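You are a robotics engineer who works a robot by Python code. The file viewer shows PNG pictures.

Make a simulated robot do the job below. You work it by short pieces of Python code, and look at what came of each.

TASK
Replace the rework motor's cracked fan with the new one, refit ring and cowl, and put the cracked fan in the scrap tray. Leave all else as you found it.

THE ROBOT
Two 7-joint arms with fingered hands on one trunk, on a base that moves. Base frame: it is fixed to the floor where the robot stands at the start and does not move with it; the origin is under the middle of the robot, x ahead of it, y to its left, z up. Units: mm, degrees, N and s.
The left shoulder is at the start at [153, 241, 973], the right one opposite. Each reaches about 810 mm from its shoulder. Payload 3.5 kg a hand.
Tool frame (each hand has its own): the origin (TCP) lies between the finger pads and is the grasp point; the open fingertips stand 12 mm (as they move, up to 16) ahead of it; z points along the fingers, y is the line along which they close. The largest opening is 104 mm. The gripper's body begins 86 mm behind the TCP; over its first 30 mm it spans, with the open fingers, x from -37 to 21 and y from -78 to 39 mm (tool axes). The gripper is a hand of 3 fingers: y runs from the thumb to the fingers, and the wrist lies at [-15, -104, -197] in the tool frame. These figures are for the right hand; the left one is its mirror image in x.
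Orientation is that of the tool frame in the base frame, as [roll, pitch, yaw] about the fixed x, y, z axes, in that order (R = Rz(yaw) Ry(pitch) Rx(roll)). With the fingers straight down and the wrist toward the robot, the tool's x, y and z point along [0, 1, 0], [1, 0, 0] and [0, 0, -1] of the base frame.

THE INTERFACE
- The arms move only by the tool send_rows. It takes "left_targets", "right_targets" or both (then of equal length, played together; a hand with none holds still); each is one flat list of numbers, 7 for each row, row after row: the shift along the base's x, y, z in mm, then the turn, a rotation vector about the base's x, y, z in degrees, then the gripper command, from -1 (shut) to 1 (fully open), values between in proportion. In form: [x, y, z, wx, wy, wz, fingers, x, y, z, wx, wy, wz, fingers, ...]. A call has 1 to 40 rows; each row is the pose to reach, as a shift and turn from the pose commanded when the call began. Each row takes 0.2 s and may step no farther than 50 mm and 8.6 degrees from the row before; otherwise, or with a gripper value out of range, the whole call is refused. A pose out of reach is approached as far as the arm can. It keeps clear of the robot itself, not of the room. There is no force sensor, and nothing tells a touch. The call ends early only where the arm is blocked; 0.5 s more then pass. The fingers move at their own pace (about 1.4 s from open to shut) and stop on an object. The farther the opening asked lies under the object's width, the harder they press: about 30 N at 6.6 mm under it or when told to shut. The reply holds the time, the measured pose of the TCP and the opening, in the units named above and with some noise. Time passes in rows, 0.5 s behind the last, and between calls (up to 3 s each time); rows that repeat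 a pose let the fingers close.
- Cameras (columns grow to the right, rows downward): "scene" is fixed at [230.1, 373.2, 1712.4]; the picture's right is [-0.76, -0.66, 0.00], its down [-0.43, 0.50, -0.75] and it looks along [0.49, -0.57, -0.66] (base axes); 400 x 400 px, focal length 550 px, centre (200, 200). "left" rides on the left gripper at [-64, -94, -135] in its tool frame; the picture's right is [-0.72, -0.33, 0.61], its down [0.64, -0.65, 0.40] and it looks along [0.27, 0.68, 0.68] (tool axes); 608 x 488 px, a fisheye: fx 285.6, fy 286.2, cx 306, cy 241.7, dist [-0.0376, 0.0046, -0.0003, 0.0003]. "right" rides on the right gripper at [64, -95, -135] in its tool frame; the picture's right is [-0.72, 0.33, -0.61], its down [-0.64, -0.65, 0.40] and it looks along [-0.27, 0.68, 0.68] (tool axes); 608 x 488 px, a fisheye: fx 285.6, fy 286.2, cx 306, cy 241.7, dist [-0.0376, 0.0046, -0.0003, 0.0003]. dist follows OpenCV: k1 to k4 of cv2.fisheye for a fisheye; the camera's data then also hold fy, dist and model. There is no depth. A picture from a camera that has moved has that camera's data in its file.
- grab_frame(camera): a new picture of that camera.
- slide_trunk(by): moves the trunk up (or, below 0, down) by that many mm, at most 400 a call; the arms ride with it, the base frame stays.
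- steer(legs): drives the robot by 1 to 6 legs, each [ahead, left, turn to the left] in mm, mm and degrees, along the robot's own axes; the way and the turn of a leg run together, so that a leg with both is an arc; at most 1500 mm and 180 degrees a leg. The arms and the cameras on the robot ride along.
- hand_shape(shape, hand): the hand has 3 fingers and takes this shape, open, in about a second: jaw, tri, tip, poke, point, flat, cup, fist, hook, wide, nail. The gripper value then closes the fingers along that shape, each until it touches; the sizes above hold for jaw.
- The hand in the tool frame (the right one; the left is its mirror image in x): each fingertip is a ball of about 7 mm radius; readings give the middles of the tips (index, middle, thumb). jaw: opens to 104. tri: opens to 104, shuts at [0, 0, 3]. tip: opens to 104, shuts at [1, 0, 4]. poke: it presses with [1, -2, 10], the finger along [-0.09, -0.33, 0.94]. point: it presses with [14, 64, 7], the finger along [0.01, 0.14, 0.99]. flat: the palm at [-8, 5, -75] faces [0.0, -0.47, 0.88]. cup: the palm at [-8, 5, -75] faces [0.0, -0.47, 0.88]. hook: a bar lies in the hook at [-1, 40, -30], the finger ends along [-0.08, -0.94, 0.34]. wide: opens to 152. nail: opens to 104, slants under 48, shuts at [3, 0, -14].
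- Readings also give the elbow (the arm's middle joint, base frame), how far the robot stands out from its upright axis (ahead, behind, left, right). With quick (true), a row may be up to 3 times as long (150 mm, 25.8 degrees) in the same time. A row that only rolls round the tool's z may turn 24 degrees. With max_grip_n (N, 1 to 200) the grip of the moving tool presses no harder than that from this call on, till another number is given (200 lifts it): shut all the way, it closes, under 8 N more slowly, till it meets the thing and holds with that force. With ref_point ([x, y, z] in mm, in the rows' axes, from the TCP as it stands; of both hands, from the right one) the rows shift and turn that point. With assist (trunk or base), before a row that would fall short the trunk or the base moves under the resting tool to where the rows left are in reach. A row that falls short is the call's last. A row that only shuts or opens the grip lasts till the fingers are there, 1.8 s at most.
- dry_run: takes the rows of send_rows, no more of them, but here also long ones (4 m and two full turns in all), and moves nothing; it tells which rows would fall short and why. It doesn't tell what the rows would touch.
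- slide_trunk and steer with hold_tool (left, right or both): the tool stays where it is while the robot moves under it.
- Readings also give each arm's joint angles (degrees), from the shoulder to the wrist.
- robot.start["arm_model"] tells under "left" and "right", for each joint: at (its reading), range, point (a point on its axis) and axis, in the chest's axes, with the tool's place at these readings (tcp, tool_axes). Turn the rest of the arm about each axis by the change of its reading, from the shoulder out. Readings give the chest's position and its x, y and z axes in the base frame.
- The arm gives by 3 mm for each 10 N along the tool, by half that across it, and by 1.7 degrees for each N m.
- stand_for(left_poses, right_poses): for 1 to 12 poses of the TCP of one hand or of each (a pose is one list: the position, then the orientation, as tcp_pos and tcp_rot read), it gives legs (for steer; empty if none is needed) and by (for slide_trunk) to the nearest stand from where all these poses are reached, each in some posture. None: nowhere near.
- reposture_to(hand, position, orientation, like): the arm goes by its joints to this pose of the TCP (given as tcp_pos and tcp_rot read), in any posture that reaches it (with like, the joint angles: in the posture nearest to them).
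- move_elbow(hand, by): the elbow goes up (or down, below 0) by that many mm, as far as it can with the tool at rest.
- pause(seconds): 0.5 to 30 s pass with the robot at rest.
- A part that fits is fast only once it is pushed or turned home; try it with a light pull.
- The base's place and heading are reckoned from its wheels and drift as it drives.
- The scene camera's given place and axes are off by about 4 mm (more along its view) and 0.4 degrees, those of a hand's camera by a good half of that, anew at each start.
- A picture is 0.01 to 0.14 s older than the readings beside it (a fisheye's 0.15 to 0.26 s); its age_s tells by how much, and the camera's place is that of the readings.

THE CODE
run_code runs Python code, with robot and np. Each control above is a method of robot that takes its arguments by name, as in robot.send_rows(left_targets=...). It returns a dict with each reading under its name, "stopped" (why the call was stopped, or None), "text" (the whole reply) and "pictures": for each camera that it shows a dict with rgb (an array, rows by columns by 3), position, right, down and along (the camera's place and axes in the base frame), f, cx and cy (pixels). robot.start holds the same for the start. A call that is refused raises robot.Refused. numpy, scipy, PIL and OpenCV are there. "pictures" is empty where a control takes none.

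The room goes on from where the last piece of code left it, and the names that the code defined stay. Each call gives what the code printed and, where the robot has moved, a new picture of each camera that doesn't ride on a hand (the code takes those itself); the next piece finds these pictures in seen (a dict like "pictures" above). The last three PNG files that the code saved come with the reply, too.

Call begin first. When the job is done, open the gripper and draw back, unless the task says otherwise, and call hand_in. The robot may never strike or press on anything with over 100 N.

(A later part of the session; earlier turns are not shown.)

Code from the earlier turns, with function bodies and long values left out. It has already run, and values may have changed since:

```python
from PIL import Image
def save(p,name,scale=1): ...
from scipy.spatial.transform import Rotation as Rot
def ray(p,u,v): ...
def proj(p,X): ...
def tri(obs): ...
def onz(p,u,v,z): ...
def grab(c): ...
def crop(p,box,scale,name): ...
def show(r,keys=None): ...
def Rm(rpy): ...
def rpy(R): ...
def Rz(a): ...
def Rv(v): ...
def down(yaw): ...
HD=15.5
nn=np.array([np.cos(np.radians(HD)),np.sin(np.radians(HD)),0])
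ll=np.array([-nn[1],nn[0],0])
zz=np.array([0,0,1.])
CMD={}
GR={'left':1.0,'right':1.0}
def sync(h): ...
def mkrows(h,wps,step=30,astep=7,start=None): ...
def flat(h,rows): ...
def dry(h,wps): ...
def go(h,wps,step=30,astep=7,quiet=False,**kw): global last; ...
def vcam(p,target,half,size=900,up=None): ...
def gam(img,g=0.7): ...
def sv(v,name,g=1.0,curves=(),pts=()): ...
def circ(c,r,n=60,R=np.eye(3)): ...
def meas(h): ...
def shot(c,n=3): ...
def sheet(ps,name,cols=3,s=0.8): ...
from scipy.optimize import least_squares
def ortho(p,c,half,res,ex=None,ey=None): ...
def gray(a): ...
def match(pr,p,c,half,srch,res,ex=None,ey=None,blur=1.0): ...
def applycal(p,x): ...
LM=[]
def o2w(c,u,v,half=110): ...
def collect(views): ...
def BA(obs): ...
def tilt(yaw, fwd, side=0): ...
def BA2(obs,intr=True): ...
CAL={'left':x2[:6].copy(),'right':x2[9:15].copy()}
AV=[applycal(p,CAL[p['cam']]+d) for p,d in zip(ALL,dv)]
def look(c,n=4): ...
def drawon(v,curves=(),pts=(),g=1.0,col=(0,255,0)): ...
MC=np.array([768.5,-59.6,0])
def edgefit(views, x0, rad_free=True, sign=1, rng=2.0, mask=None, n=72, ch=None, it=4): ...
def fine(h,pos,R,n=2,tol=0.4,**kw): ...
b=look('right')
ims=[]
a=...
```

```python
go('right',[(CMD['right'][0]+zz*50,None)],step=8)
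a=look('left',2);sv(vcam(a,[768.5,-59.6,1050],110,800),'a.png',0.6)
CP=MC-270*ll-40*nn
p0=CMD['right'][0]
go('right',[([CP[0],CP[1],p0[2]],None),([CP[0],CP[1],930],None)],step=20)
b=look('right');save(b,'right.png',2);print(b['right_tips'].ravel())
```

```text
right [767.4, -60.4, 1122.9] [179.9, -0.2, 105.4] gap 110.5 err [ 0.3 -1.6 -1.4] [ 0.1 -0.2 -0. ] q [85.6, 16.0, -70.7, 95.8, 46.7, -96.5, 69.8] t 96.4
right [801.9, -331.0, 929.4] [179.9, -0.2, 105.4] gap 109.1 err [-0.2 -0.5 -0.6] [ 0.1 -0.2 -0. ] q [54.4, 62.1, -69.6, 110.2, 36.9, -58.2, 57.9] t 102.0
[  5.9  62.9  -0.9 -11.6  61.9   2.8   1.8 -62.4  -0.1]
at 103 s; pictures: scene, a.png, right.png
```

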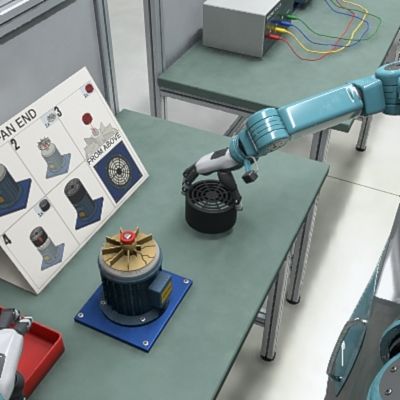

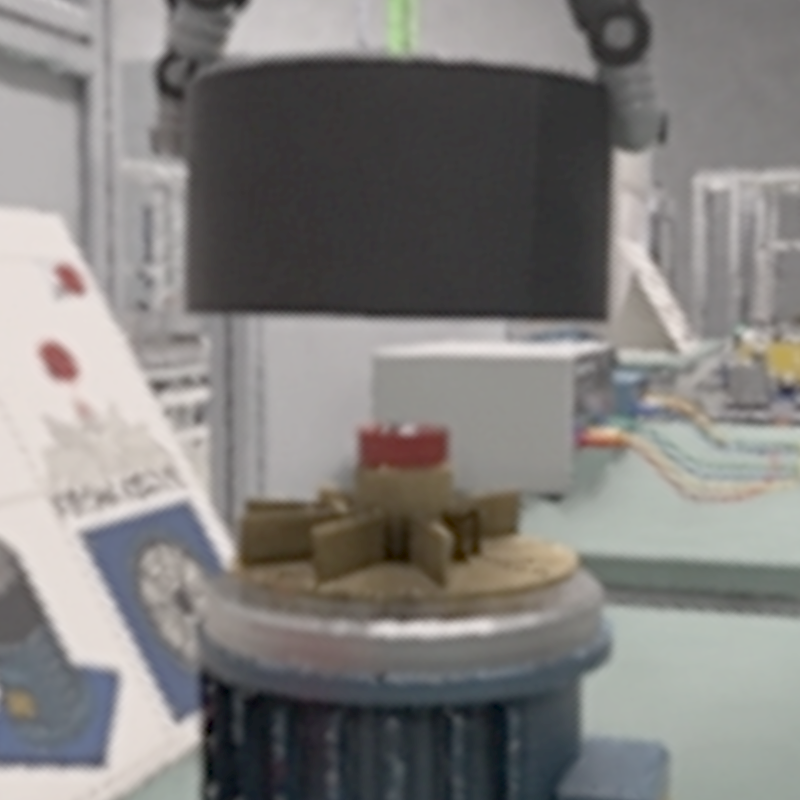

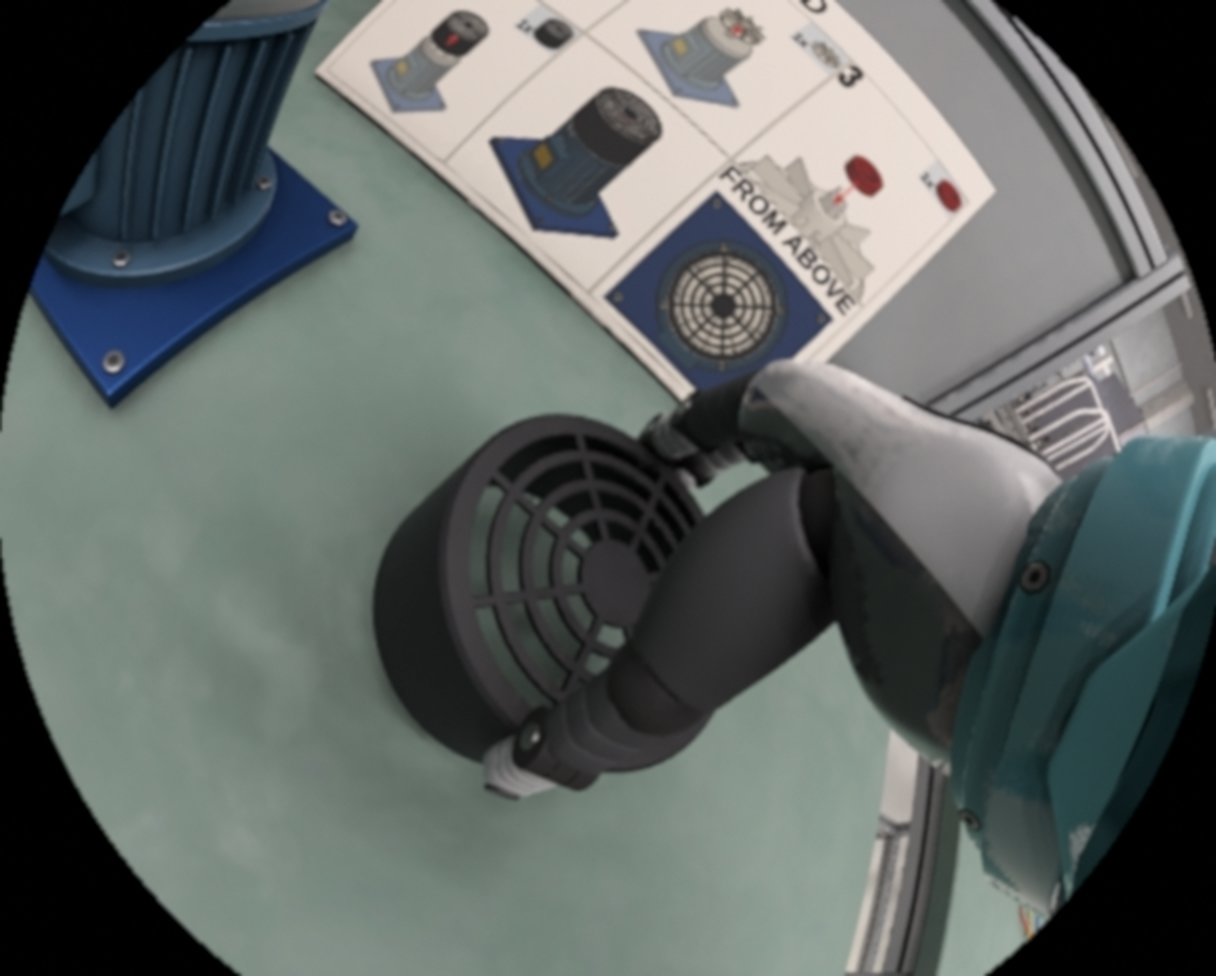

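```python
for z in [915,911,909,907,905]:
    go('right',[([CP[0],CP[1],z],None)],step=3)
    print(np.ravel(last['right_fingertips']))
    if last['right_tcp_pos'][2]-z>1.5: break
b=look('right');save(b,'right.png',2)
```

```text
right [800.7, -332.0, 915.4] [179.9, -0.2, 105.4] gap 109.1 err [-1.4 -1.5  0.4] [ 0.1 -0.2 -0. ] q [52.9, 61.4, -70.0, 108.7, 35.2, -56.7, 58.4] t 103.8
[  5.9  62.9  -0.9 -11.6  61.9   2.8   1.8 -62.4  -0.1]
right [802.5, -331.9, 912.1] [179.9, -0.1, 105.4] gap 109.1 err [ 0.4 -1.4  1.1] [ 0.1 -0.2 -0. ] q [53.7, 60.9, -71.5, 107.9, 34.8, -55.9, 58.9] t 104.5
[  7.1  63.4   0.1 -11.6  61.9   2.8   1.8 -62.4  -0.1]
right [802.6, -331.6, 911.8] [-180.0, -0.1, 105.4] gap 109.1 err [ 0.5 -1.1  2.8] [ 0.  -0.1 -0. ] q [53.7, 60.8, -71.5, 107.8, 34.8, -56.0, 58.9] t 104.9
[  7.1  63.4   0.1 -11.6  61.9   2.8   1.8 -62.4  -0.1]
at 105 s; pictures: scene, right.png
```

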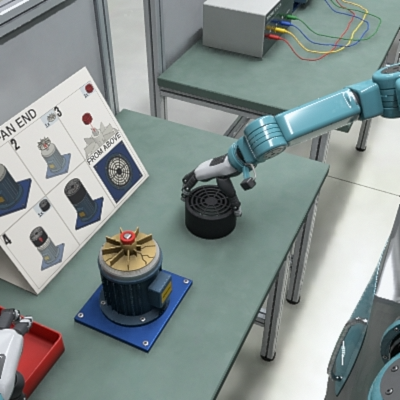

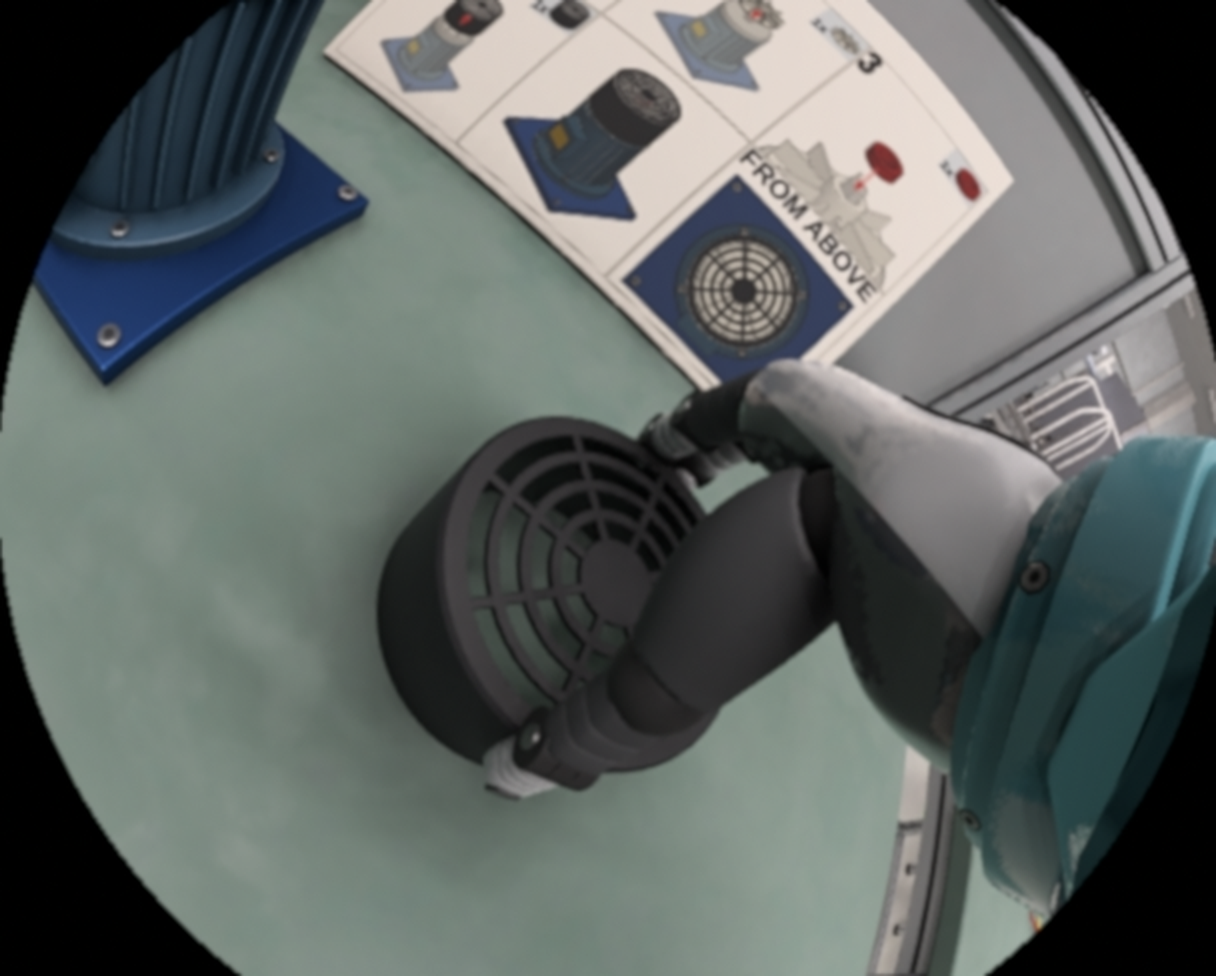

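```python
r=robot.pause(seconds=0.5);show(r,['right','time'])
print(CMD['right'][0],GR)
COWL_PUT=(np.array(r['right_tcp_pos']),Rm(r['right_tcp_rot']))
go('right',[([CP[0],CP[1],911],None)])
go('right',[(None,None,0.65)])
go('right',[(None,None,1.0)])
go('right',[([CP[0],CP[1],1000],None)],step=15)
b=look('right');save(b,'right.png',2);COWL_T=b
```

```text
stopped None
time_s 105.9
right_tcp_pos [802.6, -331.4, 911.7]
right_tcp_rot [-179.6, -0.1, 105.4]
right_finger_gap 108.9
right_joint angles [53.8, 60.8, -71.5, 107.7, 35.1, -56.1, 58.7]
right_elbow [554.9, -598.3, 1174.4]
[ 802.11 -330.47  909.  ] {'left': 1.0, 'right': 0.3}
right [802.2, -330.7, 911.2] [-179.7, -0.1, 105.4] gap 108.9 err [ 0.1 -0.2  0.2] [-0.1  0.2  0. ] q [53.7, 61.0, -71.5, 107.9, 35.0, -56.1, 58.8] t 106.4
right [802.3, -330.9, 910.9] [179.9, -0.2, 105.3] gap 125.2 err [ 0.2 -0.4 -0.1] [ 0.1 -0.2 -0.1] q [53.5, 61.1, -71.5, 108.0, 34.6, -55.8, 59.1] t 107.8
right [802.2, -330.8, 910.9] [179.9, -0.2, 105.3] gap 151.7 err [ 0.1 -0.3 -0.1] [ 0.1 -0.2 -0.1] q [53.5, 61.1, -71.5, 108.0, 34.6, -55.8, 59.1] t 108.7
right [801.9, -331.7, 1000.9] [179.9, -0.2, 105.3] gap 151.7 err [-0.2 -1.2  0.9] [ 0.1 -0.2 -0.1] q [61.5, 64.9, -65.9, 115.5, 46.1, -66.3, 54.3] t 110.3
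at 111 s; pictures: scene, right.png
```

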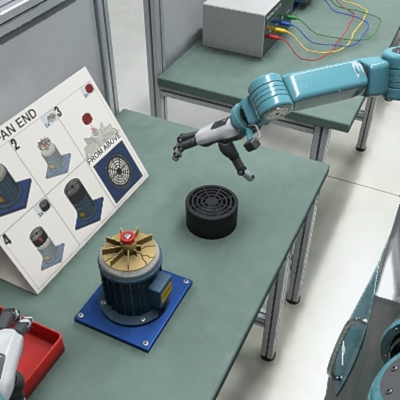

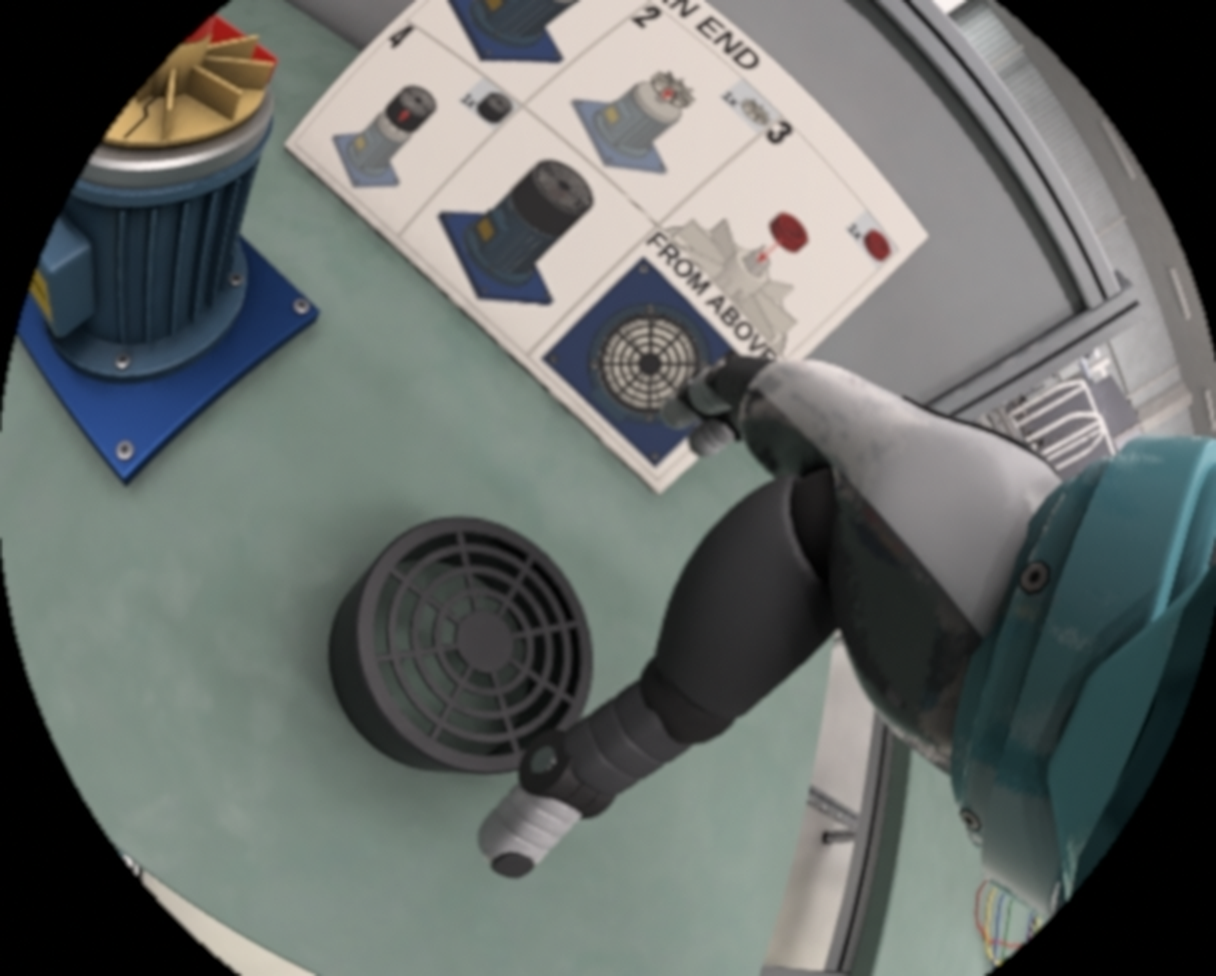

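```python
go('right',[([800,-340,1090],down(HD+20))],step=30)
side0=look('left',5)
go('left',[([720,150,1100],down(HD-40))],step=30)
W=[side0]
for pos,R in [([740,40,1090],down(HD-40)),([820,10,1090],down(HD-10)),([790,-30,1085],down(HD))]:
    go('left',[(pos,R)],step=30);W.append(look('left',5))
sheet([vcam(p,MC+[0,0,1025],60,700) for p in W],'a.png',2,1)
```

```text
right [799.3, -340.9, 1088.3] [179.8, 0.2, 125.5] gap 151.7 err [-0.7 -0.9 -1.7] [-0.  -0.3  0. ] q [72.5, 70.5, -62.3, 113.6, 72.0, -64.7, 23.3] t 112.0
left [721.0, 150.9, 1101.0] [-179.9, 0.1, 65.7] gap 103.8 err [1.  0.9 1. ] [-0.   0.1  0.2] q [83.3, 47.5, -70.7, 96.2, 79.1, -65.2, 7.4] t 114.1
left [740.5, 40.8, 1091.7] [-179.9, 0.0, 65.6] gap 103.8 err [0.5 0.8 1.7] [0.  0.1 0.1] q [85.2, 33.5, -75.0, 97.6, 69.1, -66.7, 24.1] t 115.3
left [820.9, 9.0, 1089.8] [179.9, -0.1, 95.7] gap 103.8 err [ 0.9 -1.  -0.2] [ 0.1 -0.1  0.2] q [89.0, 13.8, -79.2, 76.2, 53.2, -74.8, 53.3] t 117.3
left [790.7, -30.4, 1084.9] [179.7, 0.0, 105.6] gap 103.8 err [ 0.7 -0.4 -0.1] [ 0.1 -0.3  0.1] q [88.2, 9.9, -80.5, 83.4, 47.5, -85.6, 71.4] t 118.7
at 119 s; pictures: scene, a.png
```

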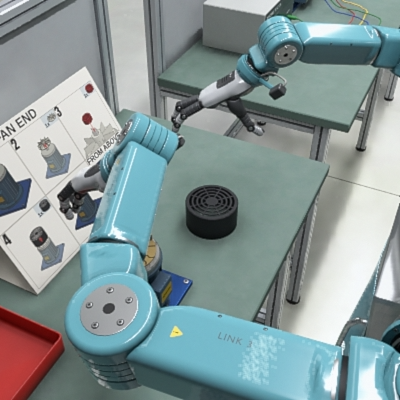

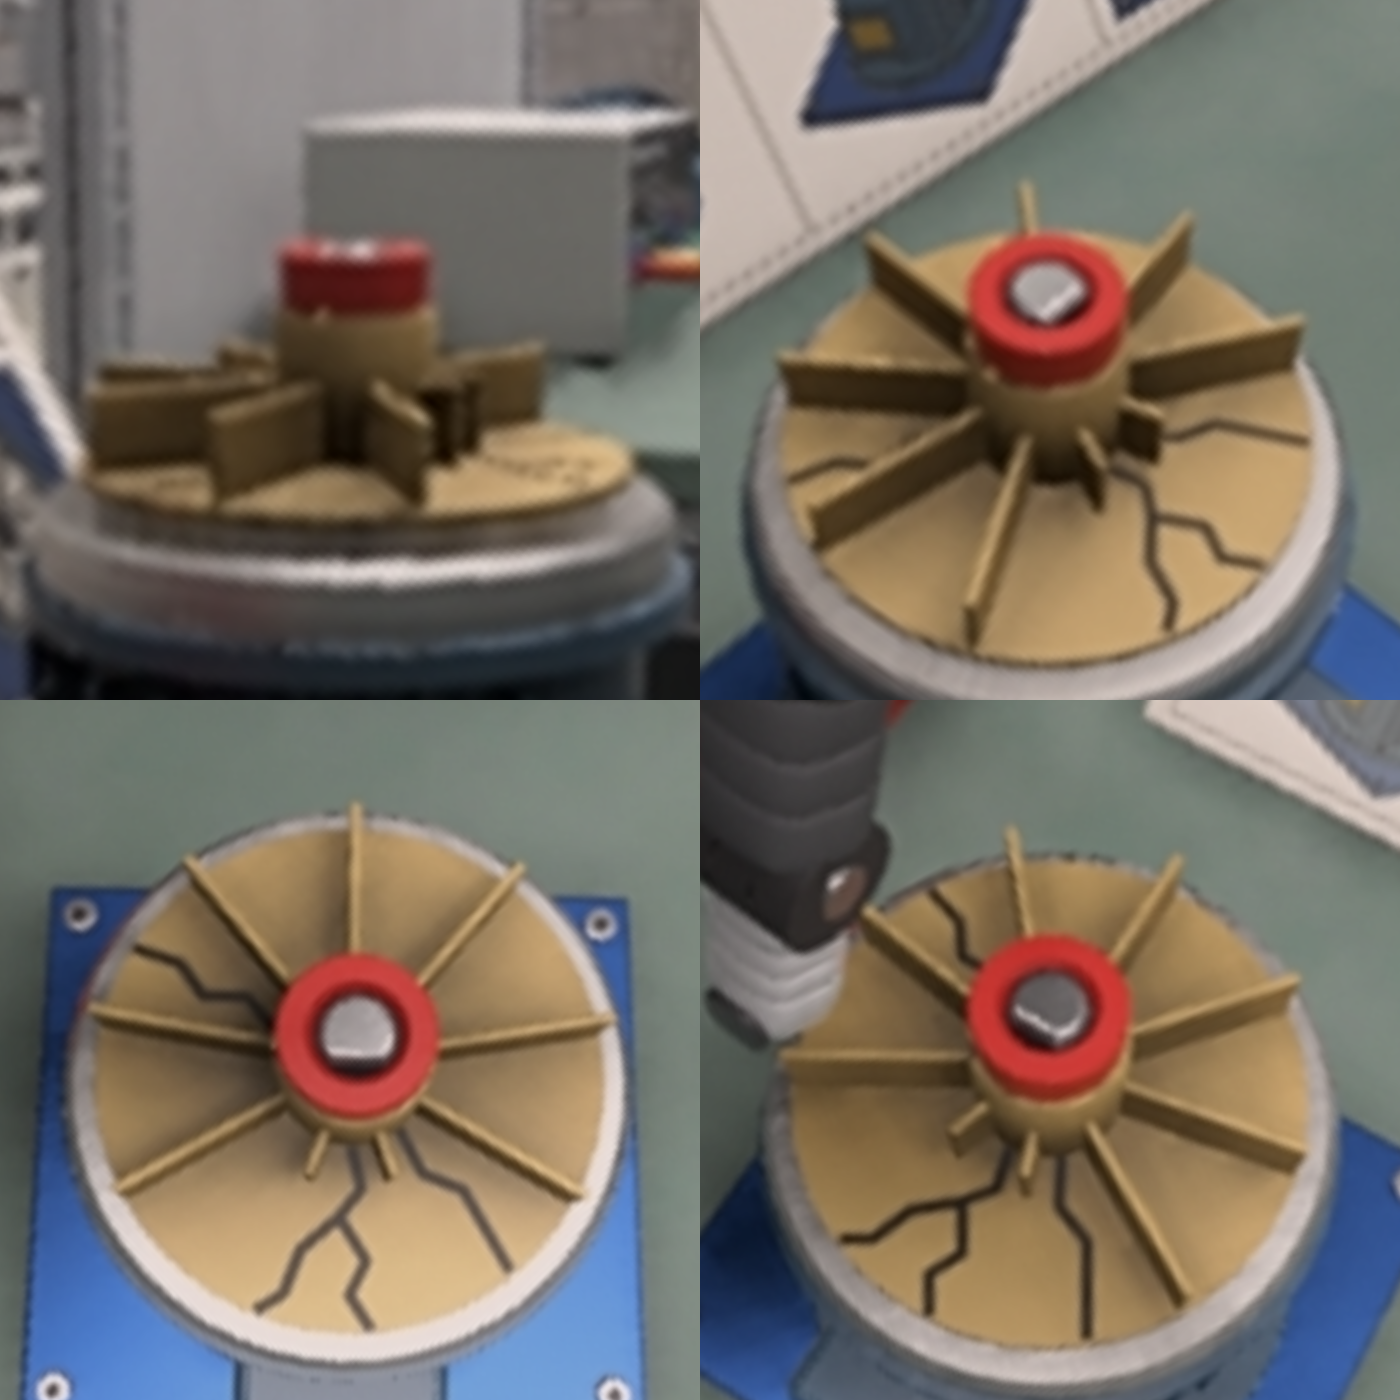

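```python
def refine(p,verbose=True):
    # refine a view's pose against the mapped landmarks (board and plate bolts)
    X=[];U=[]
    for j,l in enumerate(LM):
        if j==29: continue
        uv=proj(p,l['X'])
        if not(15<uv[0]<593 and 15<uv[1]<473) or np.hypot(uv[0]-306,uv[1]-242)>285: continue
        m,s=match(AV[l['ref']],p,l['X'],l['half'],5,l['res'],l['ex'],l['ey'],blur=1.2)
        if m is not None and s>(0.92 if j<29 else 0.8): X.append(l['X']);U.append(m)
    if len(X)<2:
        print('refine: too few'); return p
    X=np.array(X);U=np.array(U);c=CAL[p['cam']]
    s=least_squares(lambda d:np.concatenate([(proj(applycal(p,c+d),X)-U).ravel()/0.2,d/np.array([.6,.6,.6,.08,.08,.08])]),np.zeros(6),loss='soft_l1',f_scale=2)
    if verbose: print('refine',len(X),s.x,np.median(abs(s.fun[:-6]))*0.2)
    return applycal(p,c+s.x)
W=[refine(p) for p in W]
red=lambda a:a[...,0]-a[...,1]*1.5
print('ring top',edgefit(W[1:],[768.5,-59.6,1042,13],sign=1,rng=1.5,ch=lambda a:a[...,0]-a[...,1],mask=lambda p,X,x:(X[:2]-x[:2])@(p['position'][:2]-x[:2])<0))
print('shaft top',edgefit(W[1:],[768.5,-59.6,1042,5.8],sign=1,rng=1.5,ch=lambda a:a[...,1],mask=lambda p,X,x:(X[:2]-x[:2])@nn[:2]>-3))
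print('disc',edgefit(W[1:],[768.5,-59.6,1007,48],sign=1,rng=2.5,ch=lambda a:a[...,0]-a[...,2]))
vs=[vcam(p,MC+[0,0,1025],60,700) for p in W]
print('tips',tri([(vs[1],493,214),(vs[2],611,321),(vs[3],601,466)]),tri([(vs[1],326,183),(vs[2],522,166),(vs[3],598,279)]),tri([(vs[1],169,234),(vs[2],356,104),(vs[3],481,157)]))
sheet([ortho(p,MC+[0,0,1042],20,0.08) for p in W[1:]],'a.png',3,1)
cs=[circ(MC+[0,0,1042],13),circ(MC+[0,0,1032],14),circ(MC+[0,0,1007],48),circ(MC+[0,0,1001],54,120),circ(MC+[0,0,989],57.5,120)]
sheet([drawon(vcam(p,MC+[0,0,1015],65,700),cs,g=0.7) for p in W],'b.png',2,1)
```

```text
refine 19 [-0.    0.88 -0.17 -0.02  0.01 -0.01] 0.06764487035445654
refine 25 [ 0.41 -0.95  0.45  0.01  0.01  0.01] 0.03783416810034623
refine 30 [-0.27  0.6  -0.18 -0.    0.01 -0.06] 0.04141433643559367
refine 30 [ 0.83  0.32 -0.17 -0.01  0.06  0.07] 0.050223865897265796
ring top (array([ 768.09,  -59.76, 1041.34,   12.82]), 108, np.float64(0.07699883610981306))
shaft top (array([ 768.16,  -59.94, 1041.29,    5.76]), 147, np.float64(0.14660595256925912))
disc (array([ 768.2 ,  -59.75, 1005.19,   47.99]), 205, np.float64(0.14384570596845947))
tips (array([ 787.1, -102.6, 1019.4]), [0.8, 0.4, 1.0]) (array([ 811.6,  -79.6, 1019.1]), [0.5, 1.0, 0.7]) (array([ 814.9,  -47.3, 1018.8]), [0.4, 1.0, 0.8])
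at 119 s; pictures: a.png, b.png
```

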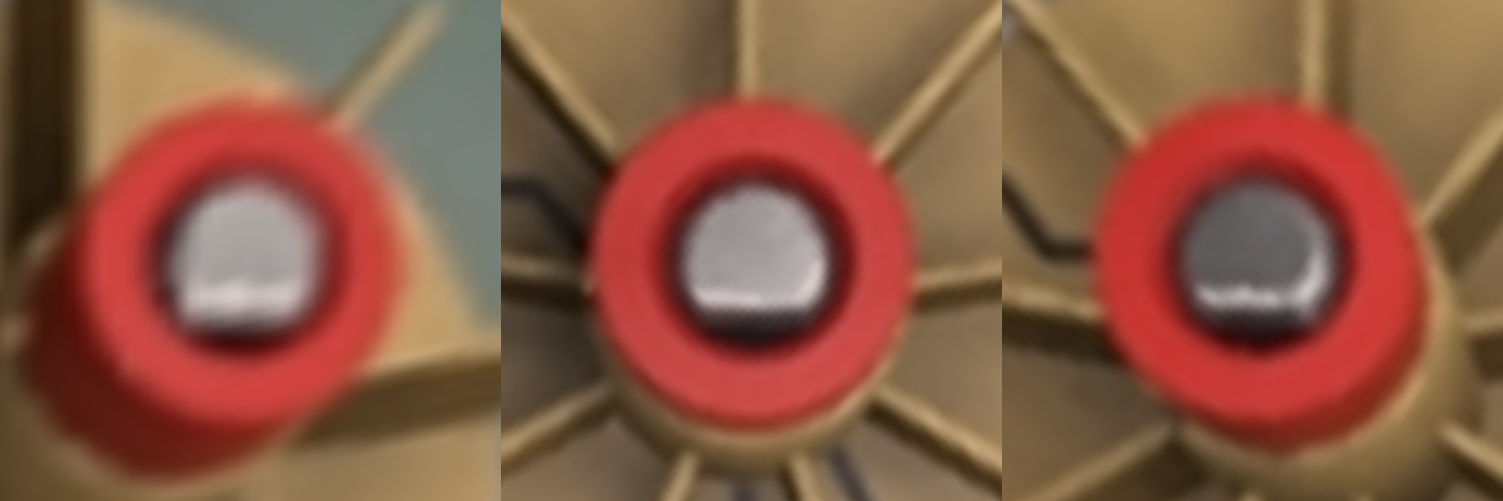

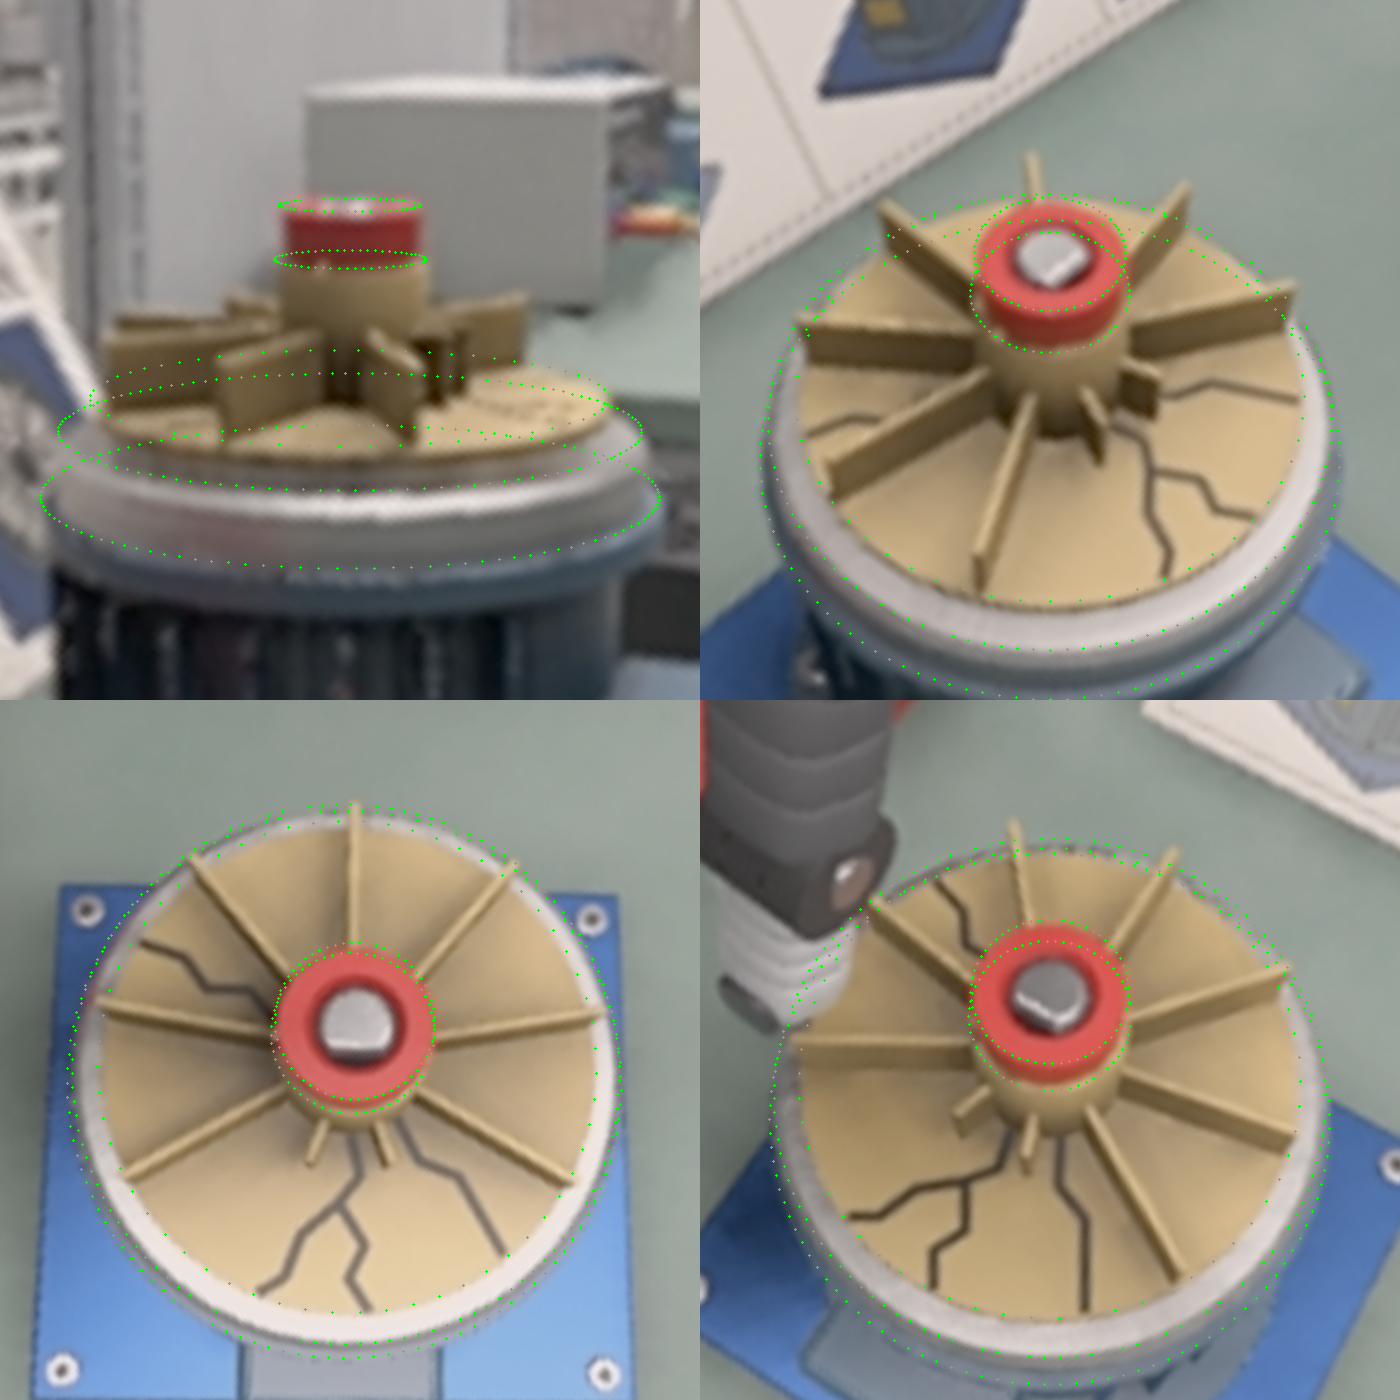

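```python
MC=np.array([768.15,-59.8,0]); SH=15.0
W_old=W
go('left',[([740,100,1110],down(HD-30))],step=30)
SIDE_L=([745,140,1010],tilt(HD-60,30,0))
go('left',[SIDE_L],step=30)
r=robot.hand_shape(shape='jaw',hand='right');GR['right']=1.0;sync('right')
go('right',[([790,-200,1110],down(HD)),(MC+[0,0,1085],down(HD))],step=30)
go('right',[(None,None,-0.55)])
a=refine(look('left'));b=look('right');print(a['right_tips'],a['r']['right_finger_gap'])
T=a['right_p']+a['right_tips']@a['right_R'].T
v=vcam(a,MC+[0,0,1075],70,900)
Image.fromarray(drawon(v,[],list(T)+[a['right_p']],0.7)).save('a.png')
Image.fromarray(drawon(vcam(b,MC+[0,0,1065],70,900),[],list(T)+[a['right_p']],0.7)).save('b.png')
save(a,'left.png',1.5)
```

```text
left [740.3, 99.7, 1110.9] [179.7, 0.0, 75.7] gap 103.8 err [ 0.3 -0.3  0.9] [-0.1 -0.3  0.2] q [86.9, 39.7, -73.6, 98.2, 68.6, -69.1, 28.7] t 120.7
left [745.8, 142.2, 1012.0] [149.7, 0.2, 45.5] gap 103.8 err [0.8 2.2 2. ] [-0.4 -0.1  0. ] q [54.9, 47.8, -56.6, 82.3, 118.8, -38.5, -61.2] t 122.5
right [767.3, -59.2, 1085.0] [-179.9, -0.1, 105.6] gap 98.8 err [-0.9  0.6  0. ] [0.1 0.1 0.1] q [81.9, 16.6, -73.4, 96.1, 43.4, -93.2, 71.2] t 126.5
right [767.1, -59.0, 1085.0] [-179.9, -0.2, 105.6] gap 22.2 err [-1.   0.8  0. ] [0.2 0.1 0.1] q [81.9, 16.6, -73.4, 96.2, 43.4, -93.2, 71.2] t 128.6
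refine 16 [ 0.51  1.29 -0.2   0.   -0.03 -0.08] 0.06932349089530021
[[  5.9  17.9   3.8]
 [-11.4  18.7   4.5]
 [ -0.4 -20.4   3.3]] 21.7
at 130 s; pictures: scene, a.png, b.png, left.png
```

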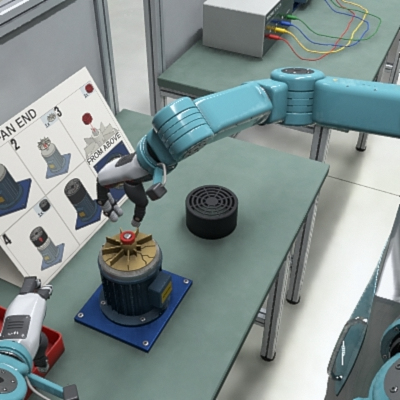

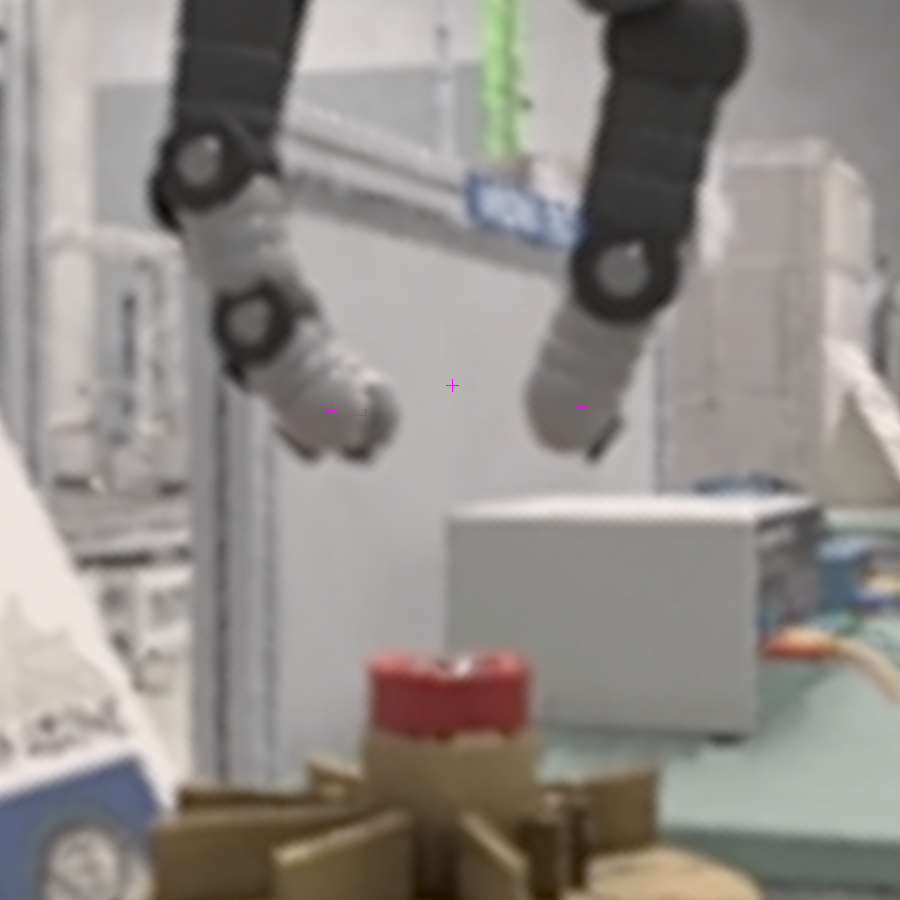

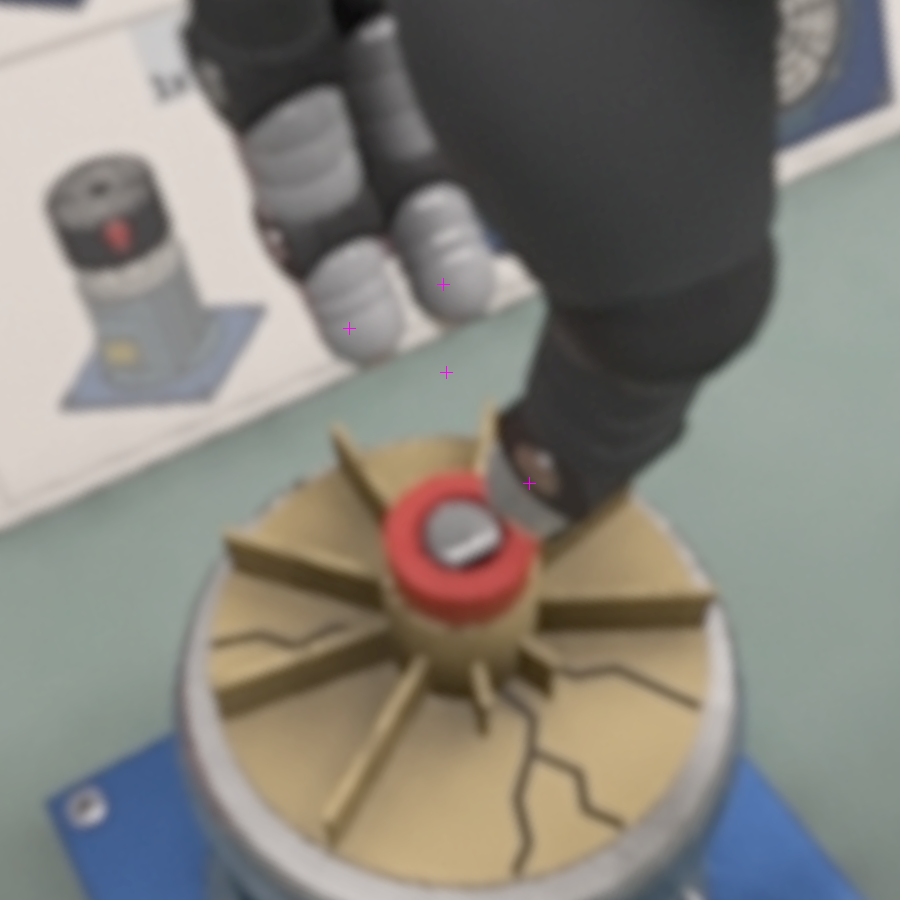

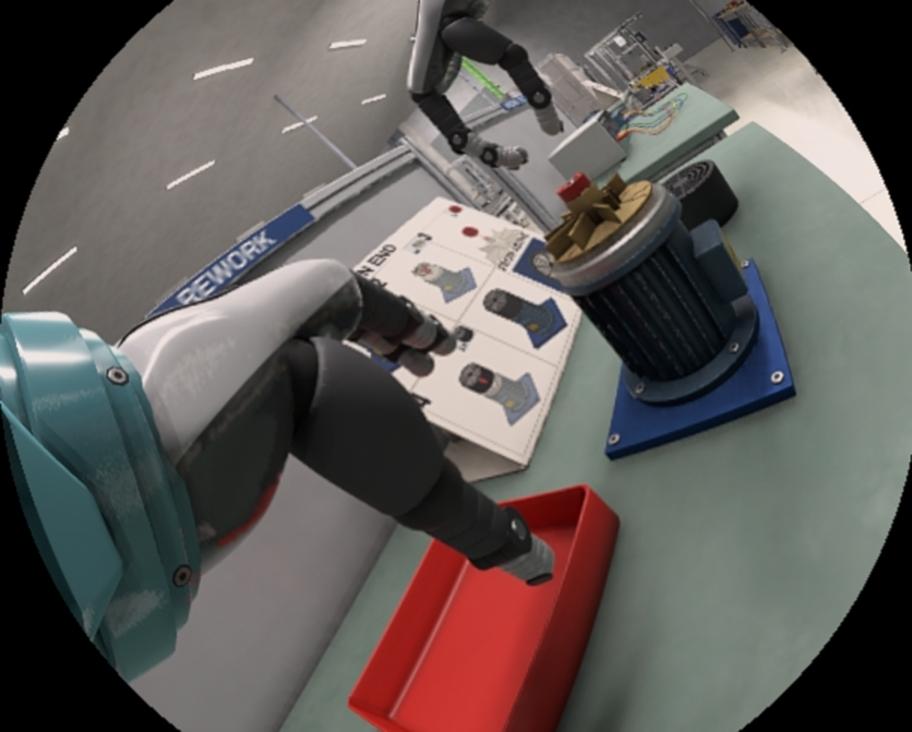

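```python
go('right',[(None,None,-0.2)])
G2=MC+1.4*ll+0.5*nn+zz*1041.6
go('right',[(G2+zz*12,down(HD))],step=10)
fine('right',G2+zz*12,down(HD),n=1)
go('right',[(G2,down(HD))],step=4)
def both(tz=1040,half=45,size=700,g=0.7,extra=()):
    global a,b
    a=refine(look('left'),False);b=refine(look('right'),False)
    T=[]
    for h in ['left','right']:
        if np.linalg.norm(a[h+'_p']-MC-zz*tz)<100: T+=list(a[h+'_p']+a[h+'_tips']@a[h+'_R'].T)
    sheet([drawon(vcam(p,MC+[0,0,tz],half,size),extra,T,g) for p in (a,b)],'a.png',2,1)
both()
print(a['right_p'],G2,a['right_tips'].ravel())
```

```text
right [767.1, -59.0, 1085.0] [-179.9, -0.2, 105.6] gap 39.2 err [-1.   0.8  0. ] [0.2 0.1 0.1] q [81.9, 16.6, -73.4, 96.2, 43.4, -93.2, 71.2] t 130.5
right [767.0, -58.0, 1052.9] [-179.9, -0.1, 105.6] gap 39.2 err [-1.3  0.3 -0.7] [0.1 0.1 0.1] q [78.6, 16.7, -75.3, 95.7, 40.1, -90.5, 72.1] t 131.8
right fine [ 767.9  -56.2 1055.4] [-0.36  2.12  1.8 ] [-179.9   -0.2  105.6]
right [768.3, -59.9, 1041.2] [179.8, 0.3, 105.7] gap 39.2 err [ 0.  -1.6 -0.4] [-0.2 -0.3  0.2] q [77.4, 17.1, -76.0, 95.7, 38.7, -89.5, 72.1] t 134.3
[ 768.3  -60.  1041.3] [ 768.26  -58.32 1041.6 ] [  5.9  27.3   3.3 -11.5  27.6   4.6   0.1 -29.    2.9]
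at 135 s; pictures: scene, a.png
```

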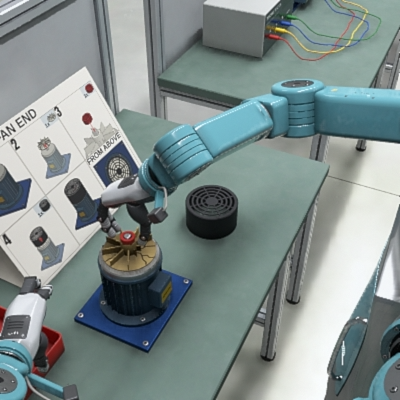

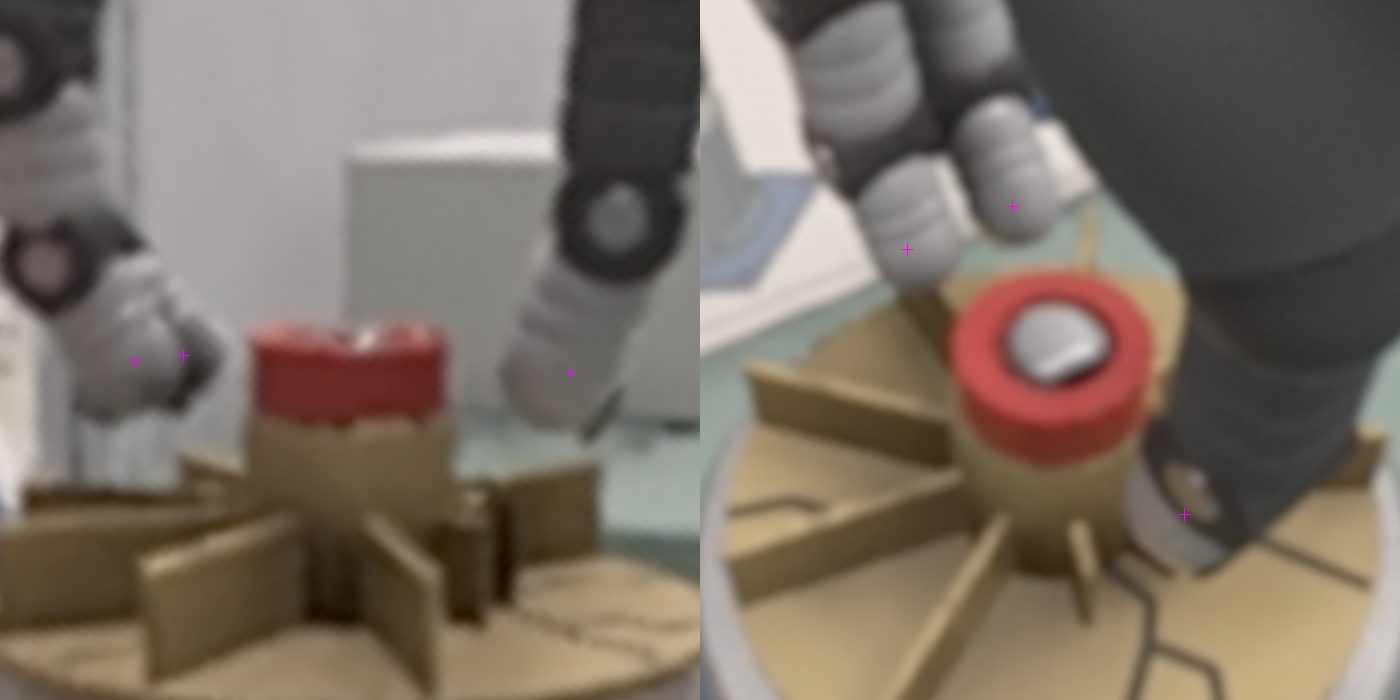

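```python
def nudge(h,pos,R=None,tol=0.35,n=6,gain=0.6,mx=1.5,verbose=True,w=(1,1,1)):
    for i in range(n+1):
        r=robot.pause(seconds=0.5);p=np.array(r[h+'_tcp_pos']);Rr=Rm(r[h+'_tcp_rot'])
        e=(np.array(pos)-p)*np.array(w); ea=np.zeros(3) if R is None else Rot.from_matrix(R@Rr.T).as_rotvec(degrees=True)
        if i==n or (np.linalg.norm(e)<tol and np.linalg.norm(ea)<0.4): break
        d=e*gain; d*=min(1,mx/max(np.linalg.norm(d),1e-9))
        go(h,[(CMD[h][0]+d,Rv(ea*gain*(np.linalg.norm(ea)>0.4))@CMD[h][1])],quiet=True)
    if verbose: print(h,'nudge',i,p,'err',-e,-ea)
    return p,Rr
nudge('right',G2,down(HD),tol=0.5)
go('right',[(None,None,-0.45)],max_grip_n=20)
go('right',[(None,None,-0.8),(None,None,-0.8),(None,None,-0.8)])
both()
print(a['right_p'],G2,a['right_tips'].ravel(),a['r']['right_finger_gap'])
```

```text
right nudge 6 [ 768.4  -59.4 1040.6] err [ 0.14 -1.08 -1.  ] [0.19 0.05 0.1 ]
right [768.4, -59.3, 1040.7] [179.9, -0.2, 105.6] gap 27.9 err [ 0.1 -1.8 -1.6] [ 0.1 -0.3  0.1] q [77.9, 17.3, -76.8, 95.4, 39.5, -88.6, 72.7] t 142.4
right [767.8, -60.4, 1041.9] [-180.0, -0.2, 105.6] gap 17.4 err [-0.5 -2.9 -0.4] [ 0.  -0.2  0.1] q [77.9, 17.2, -76.8, 95.5, 39.4, -88.7, 72.8] t 143.8
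[ 767.8  -60.3 1041.9] [ 768.26  -58.32 1041.6 ] [  6.8  14.6   3.5 -11.5  13.1   3.6  -1.  -18.5   3.6] 17.2
at 145 s; pictures: scene, a.png
```

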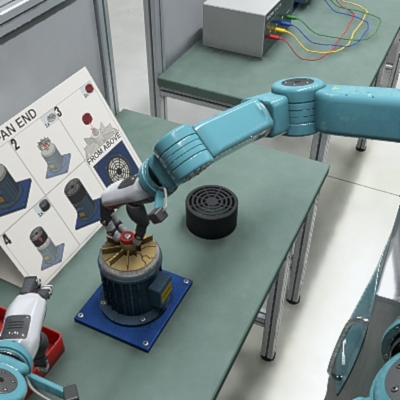

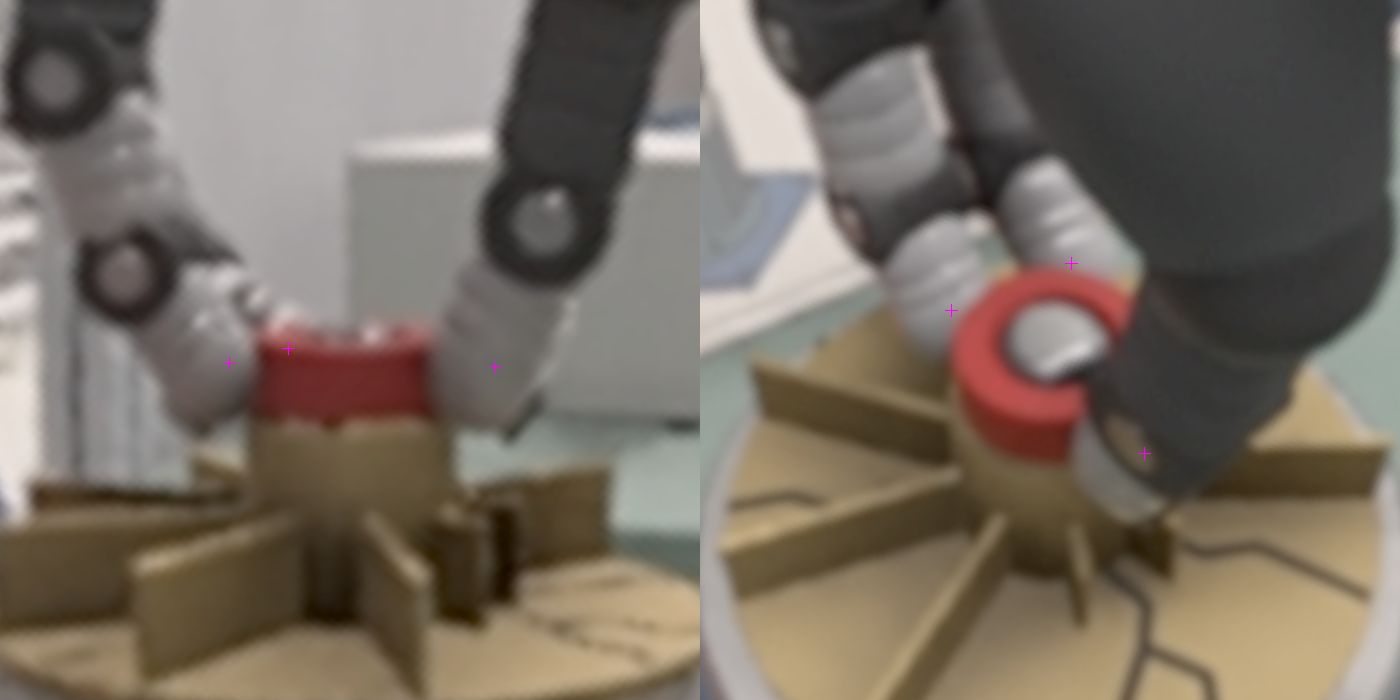

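```python
RING_GRIP=(a['right_p'].copy(),a['right_R'].copy()); RING_A,RING_B=a,b
ims=[]
for dz in [3,3,4]:
    go('right',[(CMD['right'][0]+zz*dz,None)],step=1.5)
    a=look('left',2);print(a['right_tips'].ravel(),a['right_p'])
    ims.append(gam(vcam(a,MC+zz*1040,40,600)['rgb'],0.7))
sheet(ims,'a.png',3,0.85)
```

```text
right [766.6, -58.7, 1042.1] [-179.8, -0.1, 105.5] gap 16.9 err [-1.7 -1.2 -3.2] [-0.1 -0.1  0. ] q [78.0, 17.3, -76.7, 95.7, 39.6, -88.9, 72.8] t 145.5
[  5.4  16.2   4.  -12.9  15.4   3.6  -0.1 -17.5   3.4] [ 766.5  -58.5 1042.3]
right [768.3, -59.3, 1047.0] [179.9, -0.2, 105.6] gap 17.0 err [-0.  -1.8 -1.3] [ 0.1 -0.3  0.1] q [78.4, 17.2, -76.3, 95.6, 39.9, -89.2, 72.5] t 146.8
[  4.7  15.2   3.5 -11.2  12.5   4.4   0.  -18.9   3. ] [ 768.4  -59.3 1047.1]
right [768.4, -58.9, 1051.1] [-180.0, -0.1, 105.6] gap 17.6 err [ 0.1 -1.4 -1.2] [-0.1 -0.3  0.1] q [78.8, 17.1, -76.0, 95.5, 40.3, -89.6, 72.2] t 148.8
[  5.6  15.9   4.3 -11.8  13.2   3.4  -0.3 -16.4   3. ] [ 768.3  -58.7 1051. ]
at 149 s; pictures: scene, a.png
```

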